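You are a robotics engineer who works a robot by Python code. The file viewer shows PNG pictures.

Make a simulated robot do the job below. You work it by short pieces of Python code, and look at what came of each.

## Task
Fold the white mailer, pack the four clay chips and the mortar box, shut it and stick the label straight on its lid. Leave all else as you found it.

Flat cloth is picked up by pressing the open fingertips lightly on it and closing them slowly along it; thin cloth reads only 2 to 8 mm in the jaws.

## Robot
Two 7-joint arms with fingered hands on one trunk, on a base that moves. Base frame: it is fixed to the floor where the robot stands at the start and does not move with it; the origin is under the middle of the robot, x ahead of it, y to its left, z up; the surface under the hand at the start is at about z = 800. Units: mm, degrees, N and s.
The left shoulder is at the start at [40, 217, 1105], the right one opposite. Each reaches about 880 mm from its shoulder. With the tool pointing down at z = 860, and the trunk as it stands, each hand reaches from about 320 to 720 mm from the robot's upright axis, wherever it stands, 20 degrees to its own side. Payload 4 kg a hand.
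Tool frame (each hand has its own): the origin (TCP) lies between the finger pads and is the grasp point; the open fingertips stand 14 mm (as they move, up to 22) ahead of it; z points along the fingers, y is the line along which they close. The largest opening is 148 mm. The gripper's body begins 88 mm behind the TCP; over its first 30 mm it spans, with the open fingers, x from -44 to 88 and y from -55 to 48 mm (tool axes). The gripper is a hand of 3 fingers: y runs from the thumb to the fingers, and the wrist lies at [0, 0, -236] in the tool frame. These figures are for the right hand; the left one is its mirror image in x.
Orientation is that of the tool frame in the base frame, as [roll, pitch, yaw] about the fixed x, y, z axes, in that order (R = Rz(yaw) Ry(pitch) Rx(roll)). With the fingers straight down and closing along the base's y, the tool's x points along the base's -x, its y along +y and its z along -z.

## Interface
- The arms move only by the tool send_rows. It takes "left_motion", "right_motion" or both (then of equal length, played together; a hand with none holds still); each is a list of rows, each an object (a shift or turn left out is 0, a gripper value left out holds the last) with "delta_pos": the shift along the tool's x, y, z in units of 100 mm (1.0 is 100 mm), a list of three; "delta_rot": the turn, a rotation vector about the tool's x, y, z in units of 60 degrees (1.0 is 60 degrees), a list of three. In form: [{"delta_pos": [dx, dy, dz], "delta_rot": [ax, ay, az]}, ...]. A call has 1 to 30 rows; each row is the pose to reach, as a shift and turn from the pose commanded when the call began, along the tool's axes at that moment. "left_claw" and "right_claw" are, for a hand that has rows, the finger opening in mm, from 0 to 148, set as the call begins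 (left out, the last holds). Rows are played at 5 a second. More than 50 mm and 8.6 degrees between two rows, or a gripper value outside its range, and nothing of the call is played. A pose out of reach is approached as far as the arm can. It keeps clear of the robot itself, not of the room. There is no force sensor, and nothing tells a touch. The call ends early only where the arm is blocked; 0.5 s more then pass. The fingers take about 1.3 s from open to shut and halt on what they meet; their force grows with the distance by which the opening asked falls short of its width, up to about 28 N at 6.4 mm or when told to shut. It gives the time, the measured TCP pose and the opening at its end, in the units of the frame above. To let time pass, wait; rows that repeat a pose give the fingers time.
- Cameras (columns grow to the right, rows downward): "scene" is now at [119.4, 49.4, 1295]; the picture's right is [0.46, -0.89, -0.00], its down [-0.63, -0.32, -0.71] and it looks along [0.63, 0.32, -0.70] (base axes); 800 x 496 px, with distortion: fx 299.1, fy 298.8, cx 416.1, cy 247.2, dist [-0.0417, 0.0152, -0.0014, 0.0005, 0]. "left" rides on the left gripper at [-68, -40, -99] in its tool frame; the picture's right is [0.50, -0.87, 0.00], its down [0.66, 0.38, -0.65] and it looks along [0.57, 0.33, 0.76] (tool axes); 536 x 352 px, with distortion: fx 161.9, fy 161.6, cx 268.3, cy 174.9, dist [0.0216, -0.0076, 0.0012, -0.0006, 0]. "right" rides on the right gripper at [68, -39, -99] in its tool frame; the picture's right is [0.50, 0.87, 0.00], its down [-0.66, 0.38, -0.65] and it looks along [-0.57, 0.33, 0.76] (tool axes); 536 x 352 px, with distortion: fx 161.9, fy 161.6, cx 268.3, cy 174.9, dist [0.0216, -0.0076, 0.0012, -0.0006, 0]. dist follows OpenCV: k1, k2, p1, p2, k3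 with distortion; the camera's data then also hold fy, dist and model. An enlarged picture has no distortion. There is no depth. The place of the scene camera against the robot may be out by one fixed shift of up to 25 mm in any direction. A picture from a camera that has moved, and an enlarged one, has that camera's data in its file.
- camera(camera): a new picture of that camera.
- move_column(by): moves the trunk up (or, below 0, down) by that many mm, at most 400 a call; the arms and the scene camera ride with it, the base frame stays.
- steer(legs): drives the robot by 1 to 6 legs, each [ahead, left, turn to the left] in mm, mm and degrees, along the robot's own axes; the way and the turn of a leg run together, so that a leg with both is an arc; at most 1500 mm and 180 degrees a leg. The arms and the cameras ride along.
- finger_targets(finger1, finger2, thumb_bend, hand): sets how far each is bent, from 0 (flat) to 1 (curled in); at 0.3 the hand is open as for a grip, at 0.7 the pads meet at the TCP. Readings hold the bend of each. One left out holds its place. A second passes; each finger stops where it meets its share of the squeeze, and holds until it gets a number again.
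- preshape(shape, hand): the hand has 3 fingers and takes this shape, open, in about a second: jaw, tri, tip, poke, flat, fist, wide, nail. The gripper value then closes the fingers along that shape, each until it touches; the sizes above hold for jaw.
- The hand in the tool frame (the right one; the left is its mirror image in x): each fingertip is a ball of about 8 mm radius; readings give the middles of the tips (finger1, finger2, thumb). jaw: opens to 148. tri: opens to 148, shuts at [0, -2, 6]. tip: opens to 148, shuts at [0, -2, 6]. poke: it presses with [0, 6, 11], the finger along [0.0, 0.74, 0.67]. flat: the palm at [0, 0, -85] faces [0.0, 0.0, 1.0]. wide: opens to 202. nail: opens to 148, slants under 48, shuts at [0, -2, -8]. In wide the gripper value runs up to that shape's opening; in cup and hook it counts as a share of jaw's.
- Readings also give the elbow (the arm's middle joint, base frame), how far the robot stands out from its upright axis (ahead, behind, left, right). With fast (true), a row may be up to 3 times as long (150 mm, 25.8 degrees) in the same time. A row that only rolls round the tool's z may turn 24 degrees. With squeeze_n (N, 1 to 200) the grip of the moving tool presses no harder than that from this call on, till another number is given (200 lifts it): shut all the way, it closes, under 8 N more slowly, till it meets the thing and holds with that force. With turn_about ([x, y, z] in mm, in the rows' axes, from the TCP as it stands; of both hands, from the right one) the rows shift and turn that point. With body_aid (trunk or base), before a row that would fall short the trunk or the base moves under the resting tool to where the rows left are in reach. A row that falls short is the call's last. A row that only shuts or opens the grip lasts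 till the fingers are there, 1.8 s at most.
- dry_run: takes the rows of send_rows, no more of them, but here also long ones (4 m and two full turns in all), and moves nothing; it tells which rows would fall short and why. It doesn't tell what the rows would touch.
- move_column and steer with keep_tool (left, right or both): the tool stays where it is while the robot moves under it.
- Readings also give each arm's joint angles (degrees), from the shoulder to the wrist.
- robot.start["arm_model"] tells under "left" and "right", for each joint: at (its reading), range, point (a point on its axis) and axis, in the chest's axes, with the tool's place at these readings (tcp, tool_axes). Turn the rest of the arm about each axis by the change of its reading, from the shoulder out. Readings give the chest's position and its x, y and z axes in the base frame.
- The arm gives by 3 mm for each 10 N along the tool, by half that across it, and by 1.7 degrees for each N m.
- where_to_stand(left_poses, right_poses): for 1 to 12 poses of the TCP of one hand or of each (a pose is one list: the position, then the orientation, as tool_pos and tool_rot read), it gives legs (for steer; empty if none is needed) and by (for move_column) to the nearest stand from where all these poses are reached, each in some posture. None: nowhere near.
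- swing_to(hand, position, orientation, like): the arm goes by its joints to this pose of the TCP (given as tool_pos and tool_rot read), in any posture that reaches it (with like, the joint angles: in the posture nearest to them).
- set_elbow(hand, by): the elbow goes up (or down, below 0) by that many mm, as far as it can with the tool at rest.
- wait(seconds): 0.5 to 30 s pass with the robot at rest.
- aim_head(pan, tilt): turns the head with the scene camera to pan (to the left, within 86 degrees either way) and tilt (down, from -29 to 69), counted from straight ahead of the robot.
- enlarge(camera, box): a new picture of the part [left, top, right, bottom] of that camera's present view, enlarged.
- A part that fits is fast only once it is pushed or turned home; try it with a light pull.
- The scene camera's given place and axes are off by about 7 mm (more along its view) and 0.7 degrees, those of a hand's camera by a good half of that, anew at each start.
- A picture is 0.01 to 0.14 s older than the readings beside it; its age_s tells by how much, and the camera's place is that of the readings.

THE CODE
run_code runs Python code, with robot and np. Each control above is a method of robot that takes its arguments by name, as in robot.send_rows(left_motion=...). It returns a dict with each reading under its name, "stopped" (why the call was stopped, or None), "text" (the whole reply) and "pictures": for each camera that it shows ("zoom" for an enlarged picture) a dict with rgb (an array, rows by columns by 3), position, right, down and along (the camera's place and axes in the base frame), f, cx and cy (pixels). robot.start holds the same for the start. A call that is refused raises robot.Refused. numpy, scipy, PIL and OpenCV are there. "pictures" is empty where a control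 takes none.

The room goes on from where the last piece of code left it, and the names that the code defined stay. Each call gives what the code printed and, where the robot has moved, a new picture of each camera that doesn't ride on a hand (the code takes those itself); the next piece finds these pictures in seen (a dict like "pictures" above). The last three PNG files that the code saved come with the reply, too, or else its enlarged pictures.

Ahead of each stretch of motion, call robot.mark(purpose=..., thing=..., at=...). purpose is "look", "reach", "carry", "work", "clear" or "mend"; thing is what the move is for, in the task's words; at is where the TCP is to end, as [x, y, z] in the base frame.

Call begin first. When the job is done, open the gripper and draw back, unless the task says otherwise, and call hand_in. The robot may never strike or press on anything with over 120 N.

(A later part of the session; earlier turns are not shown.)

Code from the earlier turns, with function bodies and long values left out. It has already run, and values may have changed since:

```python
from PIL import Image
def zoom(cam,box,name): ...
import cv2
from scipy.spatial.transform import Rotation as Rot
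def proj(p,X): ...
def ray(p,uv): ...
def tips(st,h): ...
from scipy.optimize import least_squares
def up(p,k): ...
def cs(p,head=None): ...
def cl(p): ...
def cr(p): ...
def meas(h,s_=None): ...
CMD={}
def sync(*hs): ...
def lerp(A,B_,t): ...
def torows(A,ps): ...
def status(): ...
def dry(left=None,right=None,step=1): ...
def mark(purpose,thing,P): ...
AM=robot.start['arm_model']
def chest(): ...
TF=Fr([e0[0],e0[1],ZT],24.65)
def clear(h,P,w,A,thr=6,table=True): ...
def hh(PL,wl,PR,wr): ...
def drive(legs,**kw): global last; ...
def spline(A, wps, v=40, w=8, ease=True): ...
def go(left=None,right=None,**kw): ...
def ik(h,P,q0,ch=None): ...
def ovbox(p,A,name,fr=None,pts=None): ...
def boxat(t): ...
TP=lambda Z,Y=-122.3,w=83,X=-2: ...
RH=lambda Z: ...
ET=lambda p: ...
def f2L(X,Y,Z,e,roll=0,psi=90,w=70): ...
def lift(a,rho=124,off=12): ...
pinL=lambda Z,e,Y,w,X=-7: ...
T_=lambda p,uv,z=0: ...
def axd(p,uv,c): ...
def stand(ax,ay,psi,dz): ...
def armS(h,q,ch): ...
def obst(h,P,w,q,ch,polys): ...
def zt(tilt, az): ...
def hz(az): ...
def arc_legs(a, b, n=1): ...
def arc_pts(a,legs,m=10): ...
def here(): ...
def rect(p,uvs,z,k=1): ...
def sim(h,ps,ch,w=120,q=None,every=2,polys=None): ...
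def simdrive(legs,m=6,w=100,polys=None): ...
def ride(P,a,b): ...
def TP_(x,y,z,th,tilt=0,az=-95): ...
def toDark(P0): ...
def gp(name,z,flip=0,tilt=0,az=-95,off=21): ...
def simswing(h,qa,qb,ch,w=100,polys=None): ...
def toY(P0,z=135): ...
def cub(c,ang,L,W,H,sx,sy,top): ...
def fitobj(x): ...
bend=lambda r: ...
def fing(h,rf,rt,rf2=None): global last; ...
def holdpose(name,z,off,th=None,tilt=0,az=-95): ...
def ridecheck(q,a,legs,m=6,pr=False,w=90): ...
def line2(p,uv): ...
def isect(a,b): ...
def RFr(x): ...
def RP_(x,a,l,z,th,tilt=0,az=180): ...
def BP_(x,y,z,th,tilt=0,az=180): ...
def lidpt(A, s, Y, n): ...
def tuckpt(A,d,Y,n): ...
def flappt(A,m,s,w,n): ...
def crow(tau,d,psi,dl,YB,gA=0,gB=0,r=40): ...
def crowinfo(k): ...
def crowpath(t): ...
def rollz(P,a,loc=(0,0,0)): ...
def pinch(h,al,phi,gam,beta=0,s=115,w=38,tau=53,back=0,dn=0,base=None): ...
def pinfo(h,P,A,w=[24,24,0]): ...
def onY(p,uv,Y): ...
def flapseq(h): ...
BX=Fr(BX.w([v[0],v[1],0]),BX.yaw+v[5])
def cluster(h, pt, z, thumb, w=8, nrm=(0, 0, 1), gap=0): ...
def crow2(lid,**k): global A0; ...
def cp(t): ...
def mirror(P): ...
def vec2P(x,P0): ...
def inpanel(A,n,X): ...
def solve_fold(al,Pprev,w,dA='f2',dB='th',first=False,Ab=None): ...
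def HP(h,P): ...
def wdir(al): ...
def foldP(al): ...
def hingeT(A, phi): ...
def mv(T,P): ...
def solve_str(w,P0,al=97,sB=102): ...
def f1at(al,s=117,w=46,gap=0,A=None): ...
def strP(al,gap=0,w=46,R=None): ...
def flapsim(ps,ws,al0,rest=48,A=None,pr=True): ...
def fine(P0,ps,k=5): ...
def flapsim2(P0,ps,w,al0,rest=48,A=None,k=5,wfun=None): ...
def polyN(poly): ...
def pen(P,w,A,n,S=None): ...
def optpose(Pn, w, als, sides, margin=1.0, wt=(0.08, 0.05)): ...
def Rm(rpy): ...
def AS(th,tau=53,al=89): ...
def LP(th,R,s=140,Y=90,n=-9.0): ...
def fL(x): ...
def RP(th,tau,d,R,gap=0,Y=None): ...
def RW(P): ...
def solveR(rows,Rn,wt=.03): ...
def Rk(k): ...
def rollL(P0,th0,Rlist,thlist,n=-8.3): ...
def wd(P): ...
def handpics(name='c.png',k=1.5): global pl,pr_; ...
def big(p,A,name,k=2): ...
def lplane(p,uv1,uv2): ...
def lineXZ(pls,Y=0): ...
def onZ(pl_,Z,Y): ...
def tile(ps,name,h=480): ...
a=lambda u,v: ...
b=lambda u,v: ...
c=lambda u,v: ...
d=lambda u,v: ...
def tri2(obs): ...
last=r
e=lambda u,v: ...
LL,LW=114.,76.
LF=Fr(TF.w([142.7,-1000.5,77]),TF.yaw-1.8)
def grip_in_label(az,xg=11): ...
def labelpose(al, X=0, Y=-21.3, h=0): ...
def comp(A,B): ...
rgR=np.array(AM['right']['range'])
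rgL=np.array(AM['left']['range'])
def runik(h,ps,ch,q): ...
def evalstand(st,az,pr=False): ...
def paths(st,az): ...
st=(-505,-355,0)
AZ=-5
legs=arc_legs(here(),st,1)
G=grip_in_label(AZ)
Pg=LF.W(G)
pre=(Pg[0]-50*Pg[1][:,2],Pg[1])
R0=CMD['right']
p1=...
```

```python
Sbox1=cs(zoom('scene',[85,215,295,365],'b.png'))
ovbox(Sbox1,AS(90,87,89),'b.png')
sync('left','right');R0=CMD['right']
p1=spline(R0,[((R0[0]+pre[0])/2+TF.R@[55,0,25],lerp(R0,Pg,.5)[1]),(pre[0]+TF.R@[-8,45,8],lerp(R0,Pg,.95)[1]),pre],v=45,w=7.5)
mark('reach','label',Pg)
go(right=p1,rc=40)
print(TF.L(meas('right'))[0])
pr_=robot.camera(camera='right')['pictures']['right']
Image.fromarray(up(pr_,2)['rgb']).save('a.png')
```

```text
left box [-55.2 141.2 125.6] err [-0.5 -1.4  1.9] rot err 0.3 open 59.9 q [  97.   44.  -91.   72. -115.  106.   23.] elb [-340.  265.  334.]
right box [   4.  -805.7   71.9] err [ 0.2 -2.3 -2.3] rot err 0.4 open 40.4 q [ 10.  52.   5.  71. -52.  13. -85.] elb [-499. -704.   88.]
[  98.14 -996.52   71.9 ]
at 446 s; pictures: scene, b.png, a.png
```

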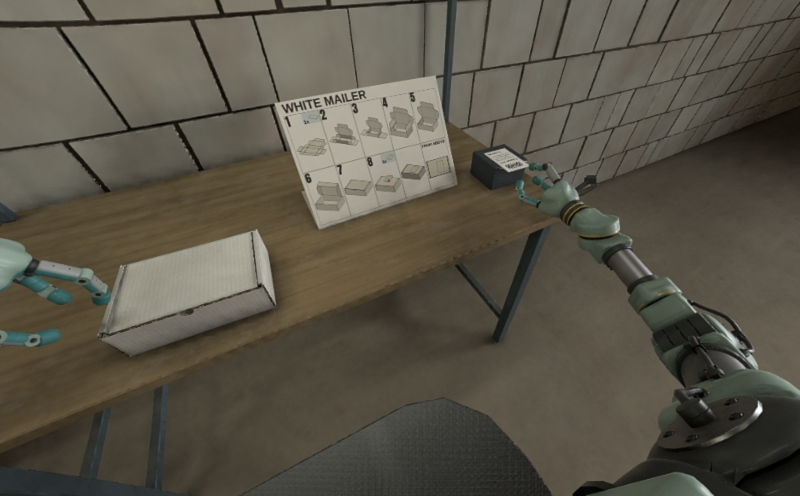

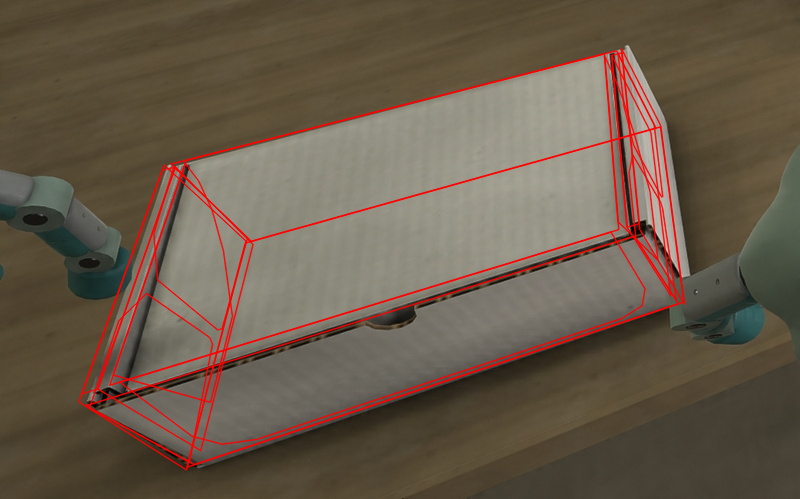

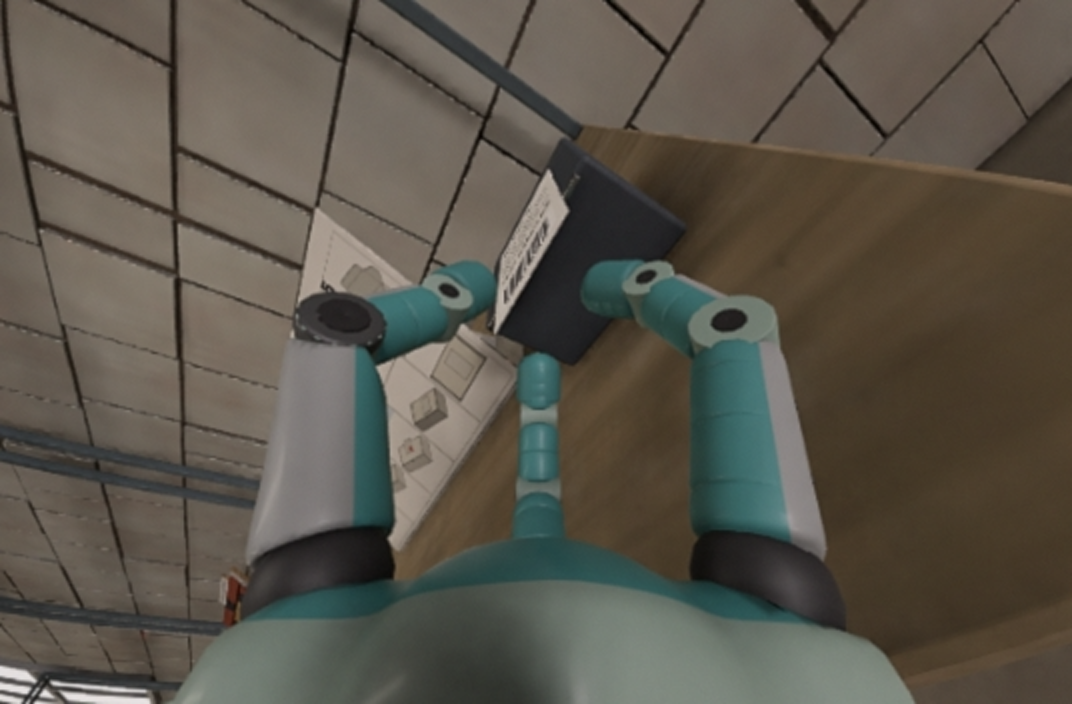

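```python
zr=cr(zoom('right',[225,60,355,190],'a.png'));Sd2=cs(zoom('scene',[465,125,595,215],'b.png'))
Ssh=cs(zoom('scene',[370,135,470,205],'c.png'))
def ovlab(p,F,name,k=1):
    p=up(p,k) if k!=1 else p;im=np.ascontiguousarray(p['rgb']).copy()
    Q=np.array([[0,LW/2,0],[0,-LW/2,0],[LL,-LW/2,0],[LL,LW/2,0]]);uv=proj(p,F[0]+Q@F[1].T)
    for u in uv: cv2.circle(im,tuple((u*8).round().astype(int).tolist()),20,(255,0,0),1,cv2.LINE_AA,3)
    for h in ('left','right'):
        for u in proj(p,np.array(tips(last,h))):
            if np.abs(u).max()<3000: cv2.circle(im,tuple((u*8).round().astype(int).tolist()),16,(255,255,0),-1,cv2.LINE_AA,3)
    Image.fromarray(im).save(name);print(uv.round().tolist())
LFp=LF.W((np.zeros(3),np.eye(3)))
ovlab(zr,LFp,'a.png',2);ovlab(Sd2,LFp,'b.png');Image.fromarray(Ssh['rgb']).save('c.png')
```

```text
[[298.0, 570.0], [501.0, 228.0], [451.0, 122.0], [323.0, 365.0]]
[[273.0, 264.0], [393.0, 230.0], [253.0, 136.0], [139.0, 165.0]]
at 446 s; pictures: a.png, b.png, c.png
```

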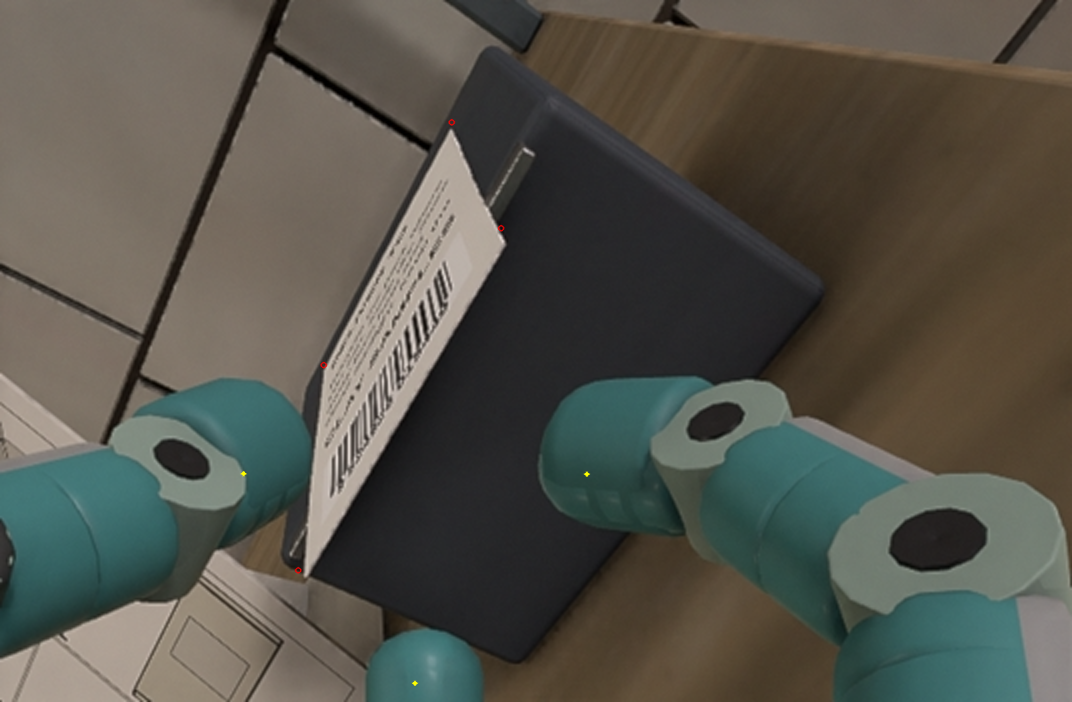

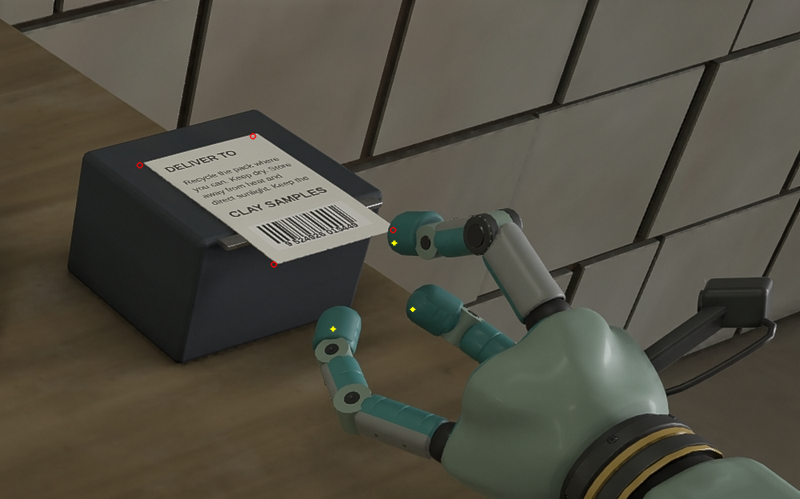

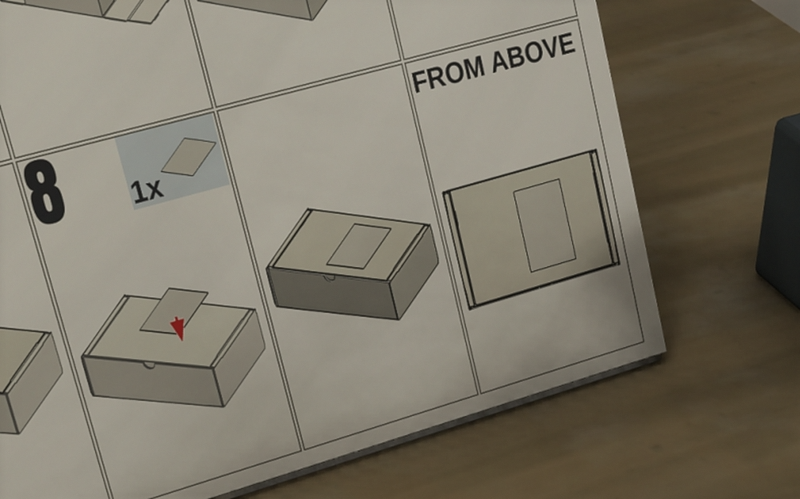

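```python
ZR=up(zr,2);QL=np.array([[0,LW/2,0],[0,-LW/2,0],[LL,-LW/2,0],[LL,LW/2,0]])
uvR=np.array([(305,577),(506,243),(451,130),(325,367)],float);uvS=np.array([(278,263),(397,229),(257,134),(144,162)],float)-[8,-6]
def fl(x,both=True):
    F=vec2P(np.r_[x[:3],0,0,x[3]],LFp);W=F[0]+QL@F[1].T
    o=((proj(ZR,W)-uvR)*np.linalg.norm(W-ZR['position'],axis=1)[:,None]/ZR['f']).ravel()
    if both:o=np.r_[o,.5*((proj(Sd2,W)-uvS)*np.linalg.norm(W-Sd2['position'],axis=1)[:,None]/Sd2['f']).ravel()]
    return o
for both in (False,True):
    s=least_squares(fl,np.zeros(4),args=(both,));print(TF.R.T@s.x[:3],s.x[3].round(2),np.abs(s.fun).max().round(2))
xL=s.x
q=np.float32([(444,192),(597,150),(619,264),(470,309)])
H=cv2.getPerspectiveTransform(q,np.float32([(83,126.6),(83,-126.6),(-83,-126.6),(-83,126.6)]))
Q=cv2.perspectiveTransform(np.float32([[(514,191),(560,179),(576,259),(531,272)]]),H)[0];print(Q.round(1),Q.mean(0))
```

```text
[ 1.27  1.68 -1.66] -0.18 0.81
[ 0.53  1.53 -1.7 ] -0.14 0.96
[[ 58.7  18.9]
 [ 57.6 -57.7]
 [-58.  -57.6]
 [-57.5  18.8]] [  0.21 -19.43]
at 446 s; pictures: none, as the robot has not moved
```

```python
LL=115.
LF2=vec2P(np.r_[xL[:3],0,0,xL[3]],LFp)
G=grip_in_label(AZ,11.5);Pg=comp(LF2,G)
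eR=meas('right')[0]-CMD['right'][0];print('err',TF.R.T@eR,'goal',TF.l(Pg[0]))
Pgc=(Pg[0]-eR*.8,Pg[1])
rows=[lerp(CMD['right'],Pgc,t) for t in (.35,.65,.87,1)]
go(right=rows)
print('TCP in label',LF2[1].T@(meas('right')[0]-LF2[0]),[(LF2[1].T@(np.array(t)-LF2[0])).round(1) for t in tips(last,'right')])
zr=cr(zoom('right',[215,60,355,200],'a.png'));ovlab(zr,LF2,'a.png',2)
Sd3=cs(zoom('scene',[465,125,595,215],'b.png'))
```

```text
err [ 0.05 -2.31 -2.3 ] goal [ 148.76 -998.64   72.5 ]
left box [-54.9 141.3 125.4] err [-0.2 -1.3  1.7] rot err 0.3 open 59.9 q [  97.   44.  -91.   72. -115.  106.   23.] elb [-340.  265.  334.]
right box [  55.9 -804.2   74.7] err [ 1.3 -1.3  0.4] rot err 0.3 open 40.4 q [ 24.  48.  -1.  59. -55.  17. -89.] elb [-440. -685.   92.]
TCP in label [ 6.71  1.01 -0.6 ] [array([ 11.1, -23.7, -15.1]), array([ 14.5,  24.3, -14.7]), array([13.2,  0.8, 27.1])]
[[338.0, 711.0], [600.0, 331.0], [509.0, 157.0], [366.0, 415.0]]
at 448 s; pictures: scene, a.png, b.png
```

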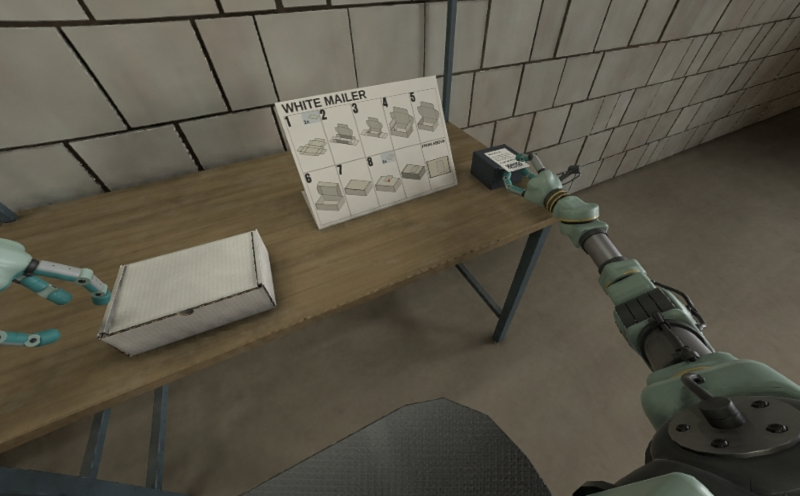

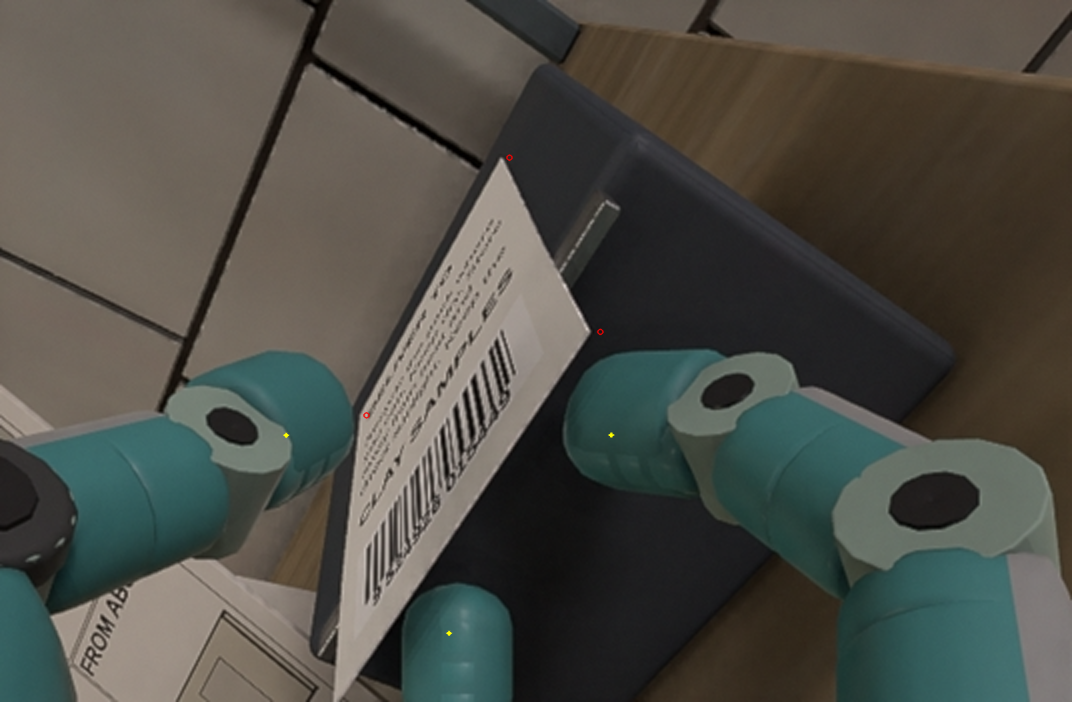

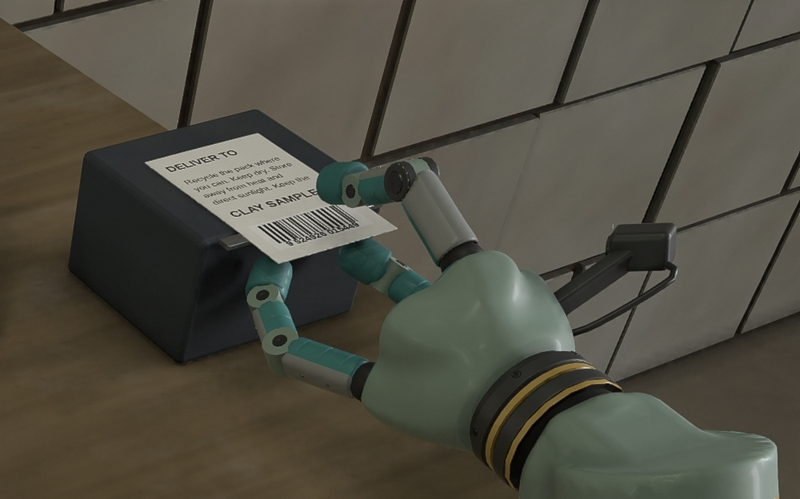

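```python
go(right=[CMD['right']],rc=0,squeeze_n=12)
print(last['text'][:900])
print([(LF2[1].T@(np.array(t)-LF2[0])).round(1) for t in tips(last,'right')])
zr=cr(zoom('right',[215,60,355,200],'a.png'));ovlab(zr,LF2,'a.png',2)
Sd3=cs(zoom('scene',[465,125,595,215],'b.png'))
```

```text
left box [-54.7 141.4 125.1] err [-0.1 -1.3  1.4] rot err 0.3 open 59.9 q [  97.   44.  -91.   72. -115.  106.   23.] elb [-340.  265.  334.]
right box [  56.3 -803.9   75.2] err [ 1.8 -1.   0.9] rot err 0.3 open 0.4 q [ 24.  48.  -2.  59. -55.  17. -89.] elb [-440. -685.   92.]
t: 450.4
left_tool_pos: [203.0, 489.5, 923.4]
left_tool_rot: [179.4, -8.8, -37.2]
left_opening: 59.9
left_shape: jaw
left_bend: [0.54, 0.54, 0.54]
left_fingertips: [[-33.2, 19.7, 5.0], [32.6, 19.6, 5.6], [0.3, -37.6, 6.1]]
left_joint angles: [96.7, 44.0, -90.8, 72.2, -115.0, 106.5, 22.7]
left_elbow: [-107.4, 501.9, 1132.4]
right_tool_pos: [648.0, -351.8, 873.5]
right_tool_rot: [-90.0, 0.3, -72.2]
right_opening: 0.4
right_shape: wide
right_bend: [0.71, 0.7, 0.7]
right_fingertips: [[6.0, 3.7, 4.4], [-6.5, 5.0, 5.0], [-0.4, -7.5, 5.9]]
right_joint angles: [24.0, 48.5, -1.5, 59.2, -54.9, 17.3, -89.4]
right_elbow: [141.8, -420.3, 890.3]
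right joints allow a turn about the tool's z of: [350.0, -90.0]
trunk travel left (down, up): [-270.0, 236.0]
robot x, y, heading: [-211.0, -41.2, 24.5]
stands out: [673.0, 276.0, 514.0, 720.0]
chest position: [-208.6, -39.8, 1099.3]
chest axes: [[0.9097, 0.41
[array([11.1, -5. , -3.8]), array([12.7,  7.4, -5.1]), array([13.1,  1.2,  7.4])]
[[341.0, 713.0], [606.0, 332.0], [512.0, 157.0], [368.0, 415.0]]
at 450 s; pictures: scene, a.png, b.png
```

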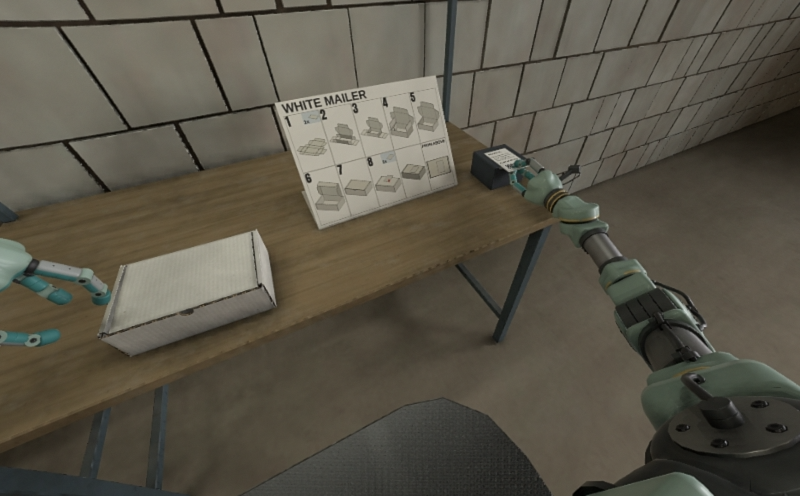

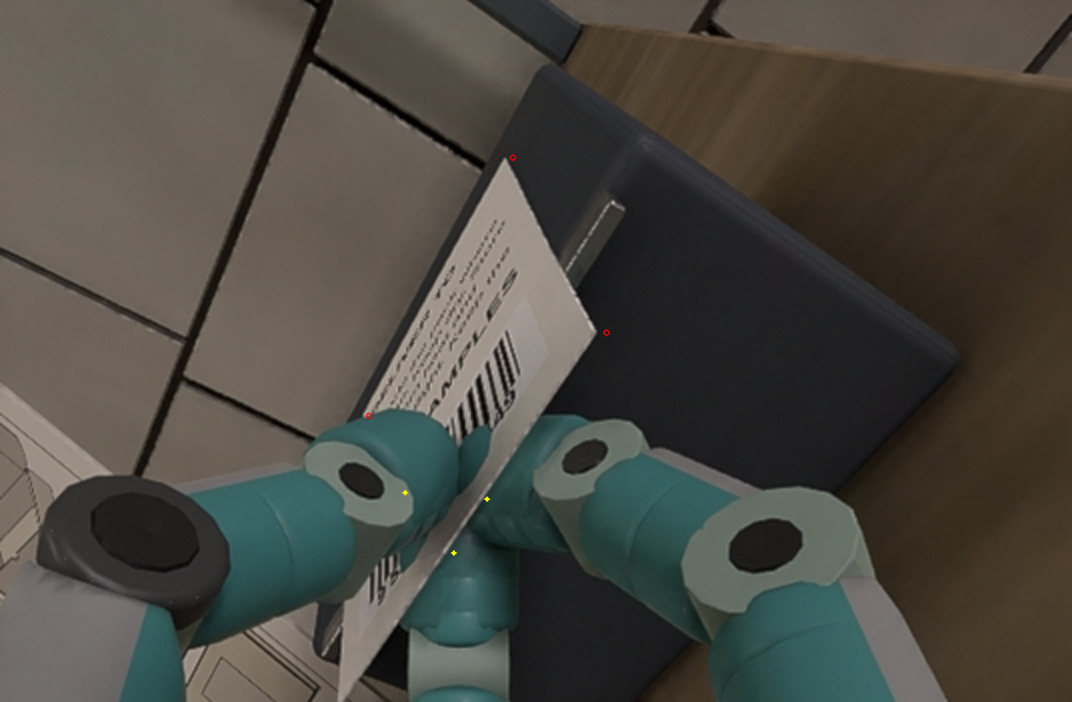

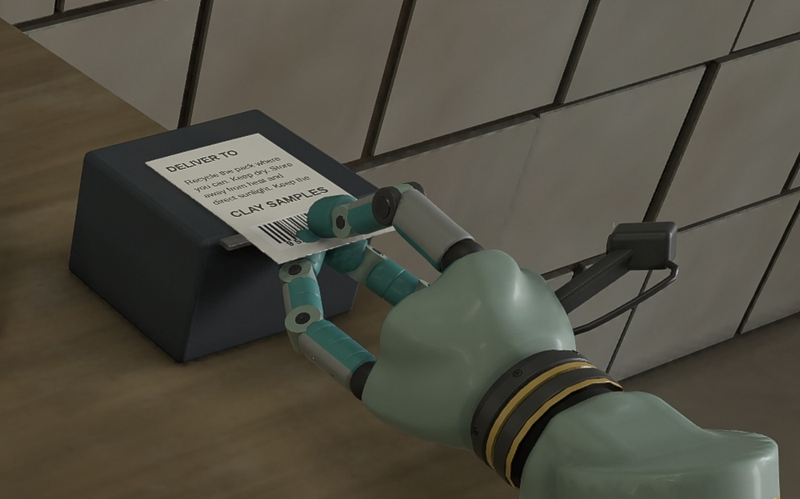

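```python
P=CMD['right']
rows=[(P[0]+TF.R@d,P[1]) for d in ([-1,0,2.5],[-3,0,7],[-7,1,14],[-14,4,24],[-24,10,36])]
mark('carry','label',BX.W(comp(labelpose(17.5,Y=-20),G)))
go(right=rows)
zr=cr(zoom('right',[215,60,355,200],'a.png'));Image.fromarray(up(zr,2)['rgb']).save('a.png')
Sd3=cs(zoom('scene',[465,115,595,205],'b.png'))
print(last['right_fingertips'])
```

```text
left box [-54.8 141.3 125.2] err [-0.1 -1.4  1.5] rot err 0.3 open 59.9 q [  97.   44.  -91.   72. -115.  106.   23.] elb [-340.  265.  334.]
right box [  31.2 -795.1  109.8] err [ 1.2 -0.7 -0.5] rot err 0.3 open 0.8 q [ 16.  58.  -8.  73. -50.   4. -74.] elb [-484. -722.  124.]
[[6.0, 3.7, 4.4], [-6.5, 5.0, 5.0], [-0.4, -7.5, 5.9]]
at 452 s; pictures: scene, a.png, b.png
```

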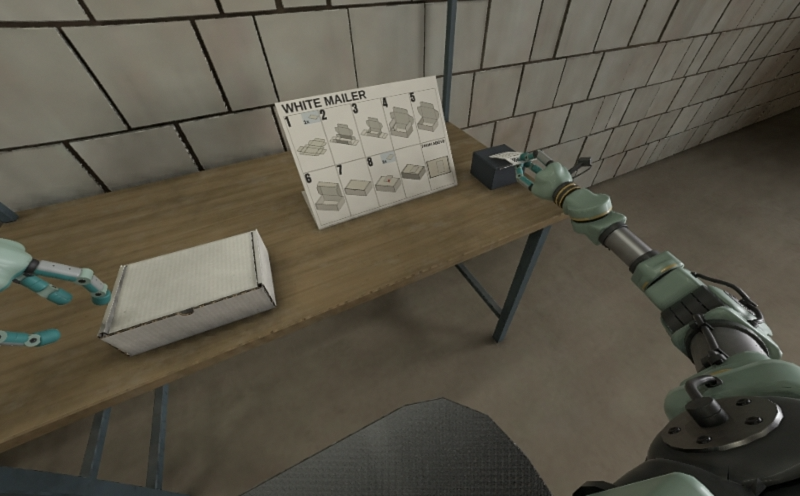

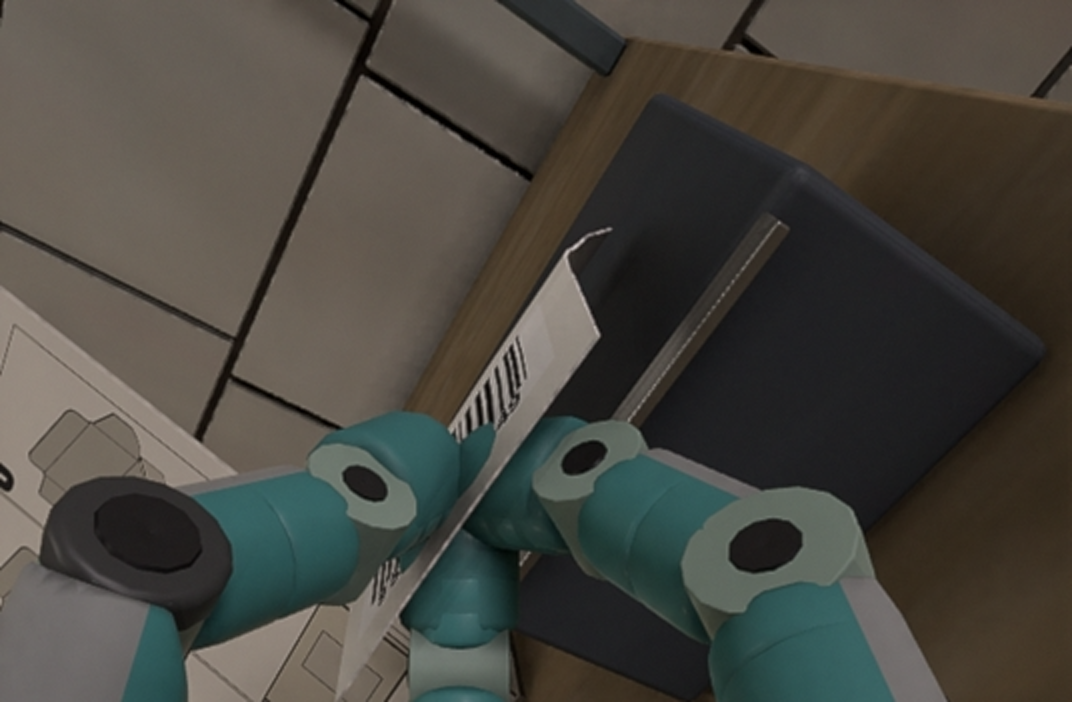

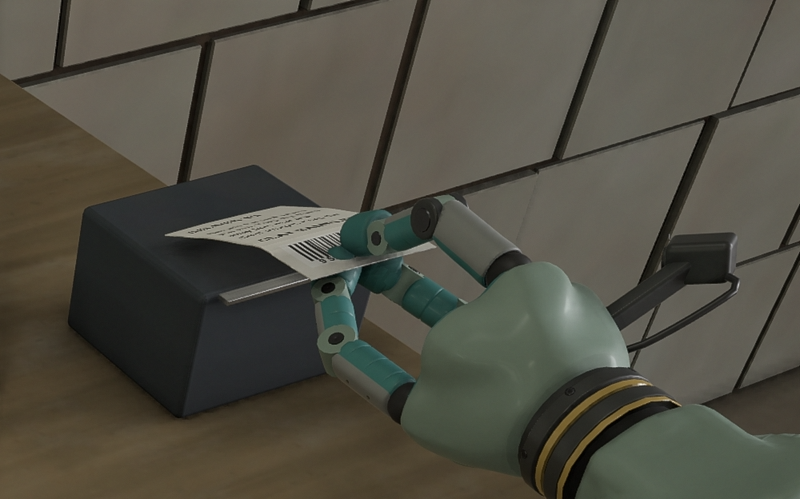

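```python
def inv(P): return (-P[1].T@P[0],P[1].T)
Lh=comp(inv((np.array([648.0,-351.8,873.5]),Rm([-90.0,0.3,-72.2]))),(LF2[0]+[0,0,1.7],LF2[1]))   # label frame in the tool frame at the pinch
Lw=comp(meas('right'),Lh)
def onY(p,uv,F,y):
    o=F[1].T@(p['position']-F[0]);v=ray(p,uv)@F[1];return o+v*((y-o[1])/v[:,1])[:,None]
zr2=cr(zoom('right',[275,95,325,145],'a.png'));Image.fromarray(up(zr2,2)['rgb']).save('a.png')
print(onY(up(zr,2),[(601,335),(567,253),(590,235),(611,230)],Lw,-38).round(1))
print(onY(Sd3,[(306,279),(270,250),(235,243),(200,238),(165,235)],Lw,38).round(1))
Sd4=cs(zoom('scene',[480,140,555,180],'b.png'))
```

```text
[[ -5.1 -38.    1.1]
 [ 33.1 -38.   -1.1]
 [ 66.3 -38.  -12.8]
 [ 93.1 -38.  -24.5]]
[[ -0.6  38.    2.4]
 [ 26.7  38.    3.9]
 [ 51.3  38.   -4.2]
 [ 76.9  38.  -13.8]
 [103.7  38.  -24.9]]
at 452 s; pictures: a.png, b.png
```

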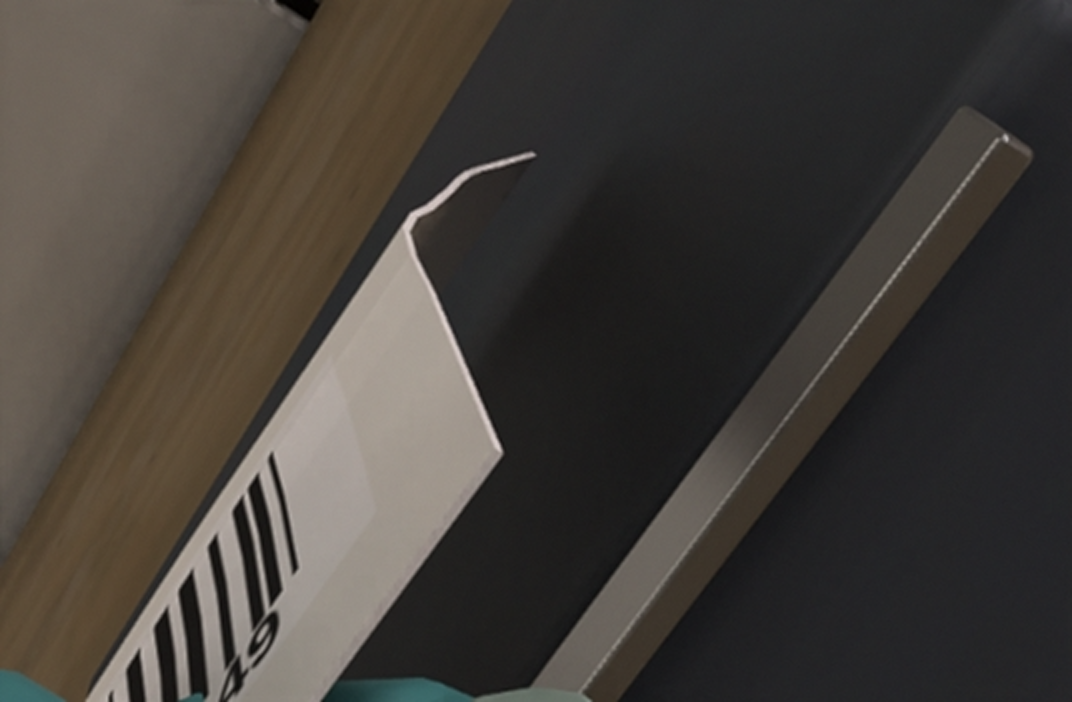

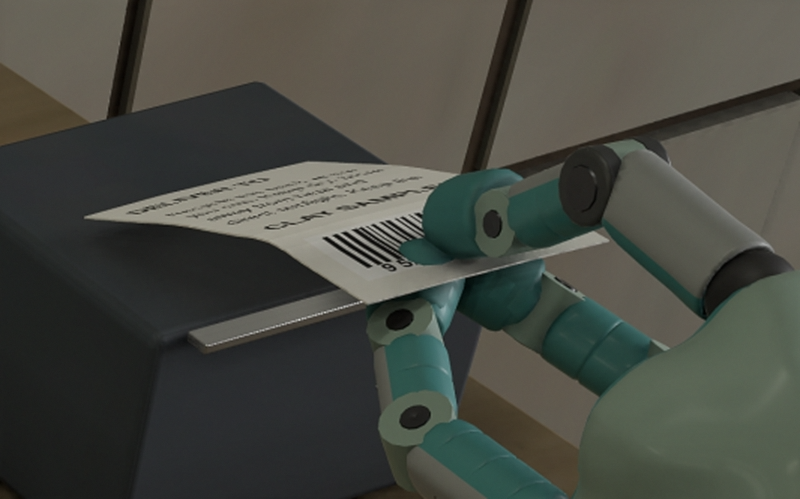

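```python
def Lpose(xf,h,beta,Y=-20,yaw=0):
    # frame of the label's front strip in the box frame: mid front edge at (xf,Y,74+h)
    return (np.array([xf,Y,74.+h]),Rot.from_euler('yz',[beta,yaw],degrees=True).as_matrix())
def toolfor(Lp): return comp(Lp,inv(Lh))
Hov=toolfor(Lpose(-40,68,12));print(Hov[0],clear('right',Hov,0,AS(90,87),60))
for h,beta in ((30,12),(26,15),(24,18),(22,22)):
    print(h,beta,clear('right',toolfor(Lpose(-52,h,beta)),2,AS(90,87),14))
HovW=RW(Hov);P=CMD['right']
def ease(P0,ps,k=3):
    # slow start and end
    return [lerp(P0,ps[0],.35)]+ps[:-1]+[lerp(ps[-2],ps[-1],.7),ps[-1]]
w1=(TF.w([85,-900,158]),lerp(P,HovW,.1)[1]);w2=(TF.w([75,-600,170]),lerp(P,HovW,.5)[1]);w3=(BX.w([-52,-130,158]),lerp(P,HovW,.9)[1])
p2=ease(P,spline(P,[w1,w2,w3,HovW],v=42,w=6));print(len(p2))
_=sim('right',p2,chest(),4,every=4)
print(min(hh(BX.L(CMD['left']),60,BX.L(Q),4)[2] for Q in p2))
fin=[RW(toolfor(Lpose(-46,45,13))),RW(toolfor(Lpose(-52,26,16)))]
r=dry(right=p2+fin)
```

```text
[-33.35 -18.64 138.74] {'F': ('f1p', 43.1), 'lid': ('f2p', 41.3), 'tuck': ('f2p', 41.7)}
30 12 {'F': ('f2p', 3.3), 'lid': ('f2p', 3.9), 'tuck': ('f2p', 3.9)}
26 15 {'F': ('f2p', 0.9), 'lid': ('f2m', 1.5), 'tuck': ('f2m', 1.5)}
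24 18 {'F': ('f2p', 0.5), 'lid': ('f2m', 0.8), 'tuck': ('f2m', 0.8)}
22 22 {'F': ('f2p', 0.8), 'lid': ('f2m', 0.7), 'tuck': ('f2m', 0.7)}
22
   0 [ 119. -976.  118.] [ 15.  61. -11.  77. -47.  -1. -71.] 0.0 elb [-389. -893.  135.]
   4 [  76. -848.  162.] [ 13.  75. -25. 113. -10. -42. -74.] 0.0 elb [-414. -925.  204.]
   8 [  73. -687.  169.] [ 29.  55. -36. 130.  11. -78. -90.] 0.0 elb [-333. -862.  114.]
   12 [  74. -525.  169.] [  36.   24.  -45.  131.   11. -107.  -96.] 0.0 elb [-244. -706.   38.]
   16 [  77. -364.  161.] [  40.   -1.  -54.  114.    2. -116.  -93.] 0.0 elb [-215. -546.   34.]
   20 [ 108. -220.  141.] [  48.  -19.  -60.   81.   -5. -109.  -83.] 0.0 elb [-205. -432.   85.]
   21 [ 111. -209.  139.] [  48.  -21.  -61.   78.   -5. -108.  -82.] 0.0 elb [-204. -422.   92.]
right 22 maxerr 0.0 {'sheet': ('f2d', 176, 0), 'strut': ('thT', 269, 10), 'wall': ('f2T', 593, 0), 'post': ('f1T', 533, 0), 'disp': ('f2T', 40, 0)}
57.8
every row is in reach
right fingertips at the last pose, as now bent (base frame): [[276.0, 339.0, 890.0], [273.0, 350.0, 890.0], [279.0, 346.0, 901.0]]
at 452 s; pictures: scene
```

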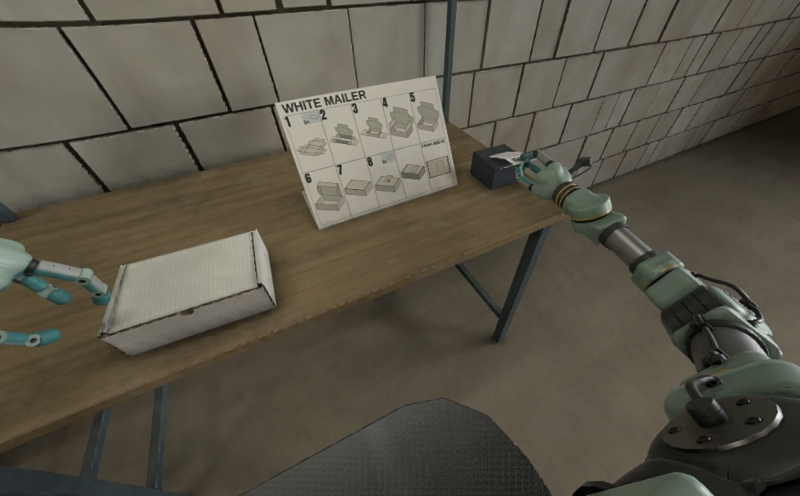

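```python
mark('carry','label',fin[-1])
go(right=p2)
Sh=cs(zoom('scene',[90,205,290,345],'a.png'))
zl=cl(zoom('left',[150,70,400,250],'b.png'));zr=cr(zoom('right',[170,40,400,230],'c.png'))
Image.fromarray(up(zl,2)['rgb']).save('b.png');Image.fromarray(up(zr,2)['rgb']).save('c.png')
print(last['right_fingertips'])
```

```text
left box [-54.6 142.5 124.6] err [ 0.1 -0.1  0.9] rot err 0.3 open 59.9 q [  97.   44.  -91.   72. -115.  107.   23.] elb [-340.  265.  334.]
right box [-31.3 -19.1 138.9] err [-0.5 -0.5  0.2] rot err 0.4 open 0.8 q [  52.  -18.  -66.   80.    2. -113.  -76.] elb [-316. -266.  103.]
[[6.0, 3.7, 4.4], [-6.5, 5.0, 5.0], [-0.4, -7.3, 6.7]]
at 458 s; pictures: scene, a.png, b.png, c.png
```

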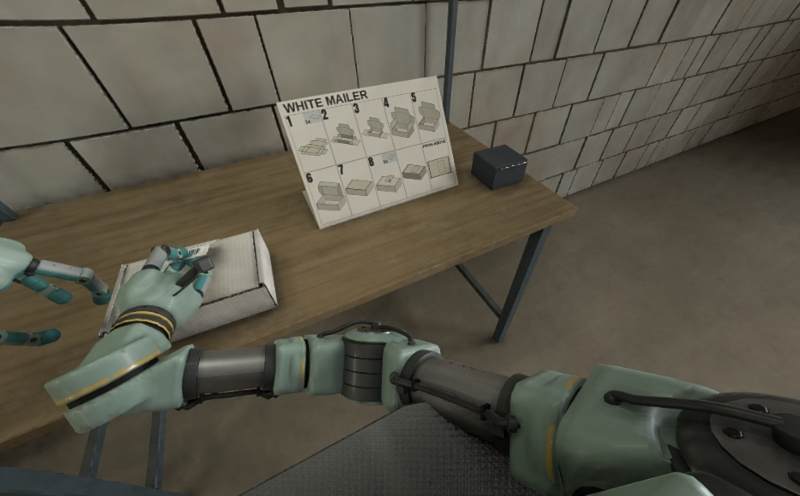

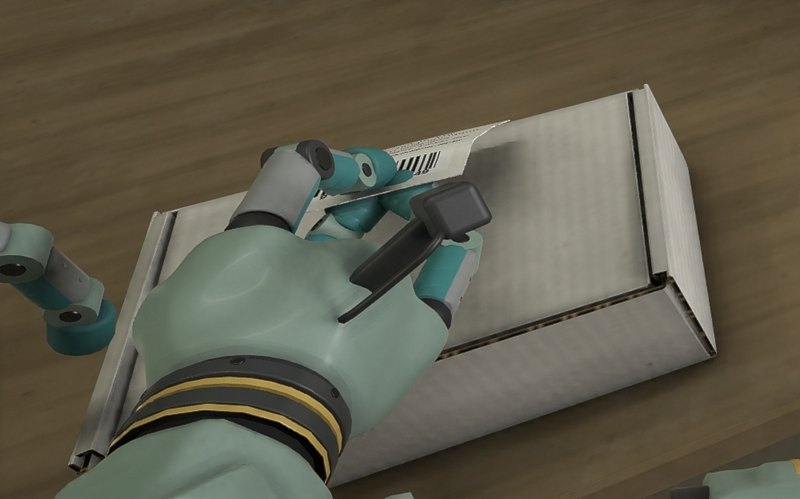

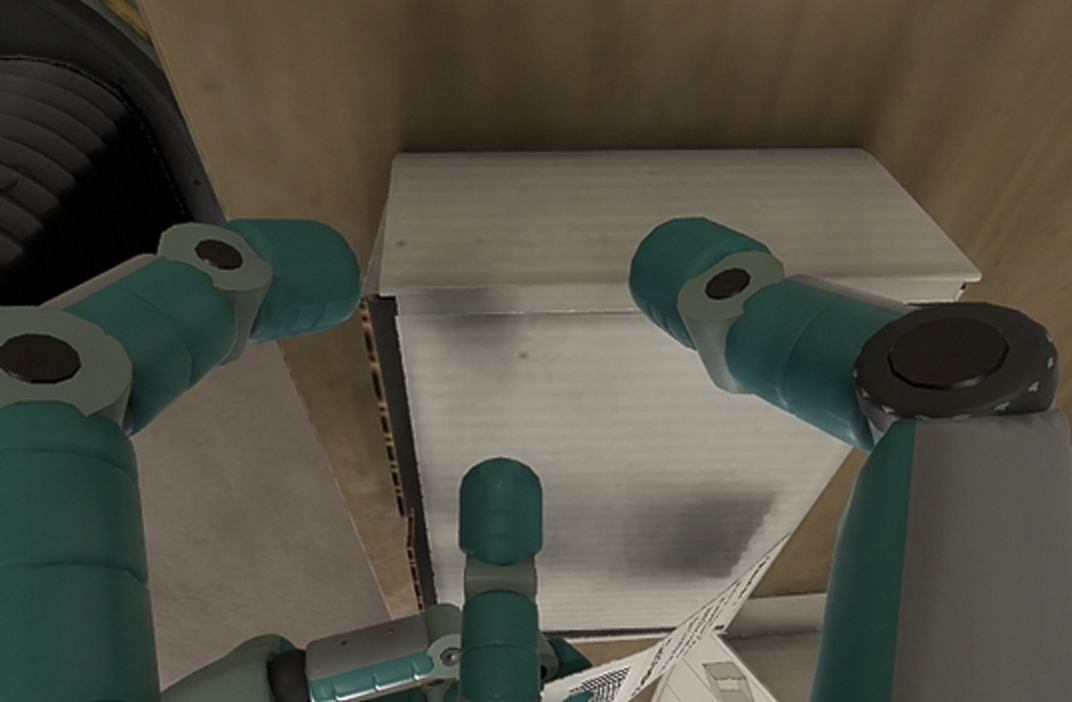

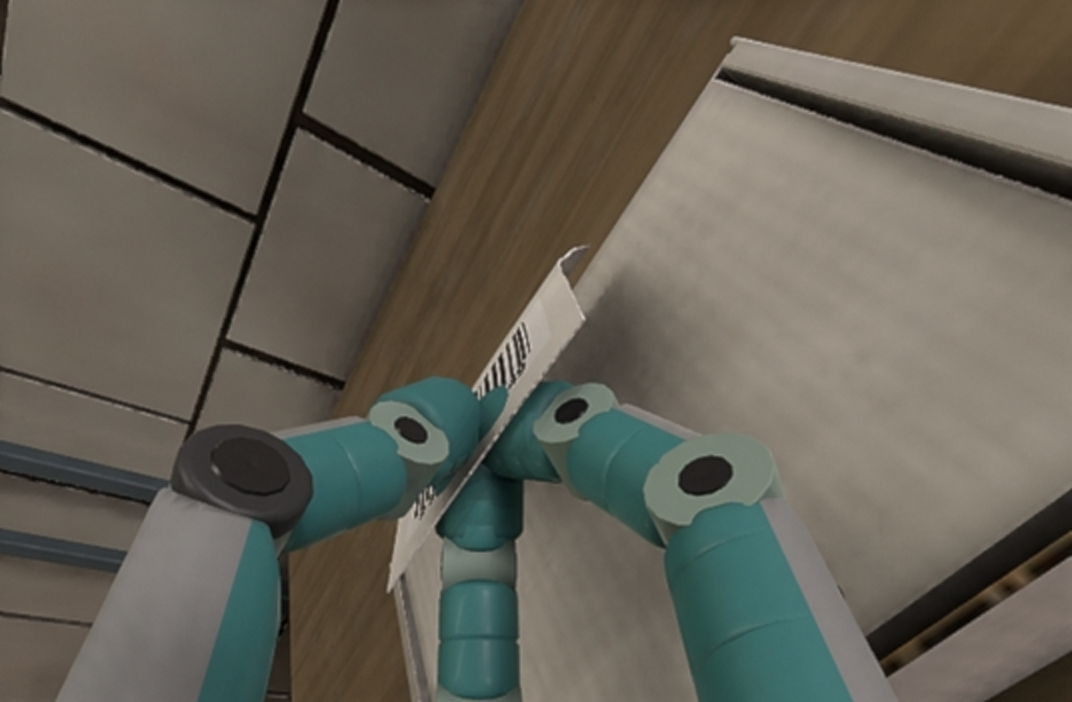

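```python
Sh2=cs(zoom('scene',[150,222,230,277],'a.png'))
zl2=cl(zoom('left',[240,190,360,280],'b.png'));Image.fromarray(up(zl2,2)['rgb']).save('b.png')
zr2=cr(zoom('right',[240,90,340,210],'c.png'));Image.fromarray(up(zr2,2.5)['rgb']).save('c.png')
```

```text
at 458 s; pictures: a.png, b.png, c.png
```

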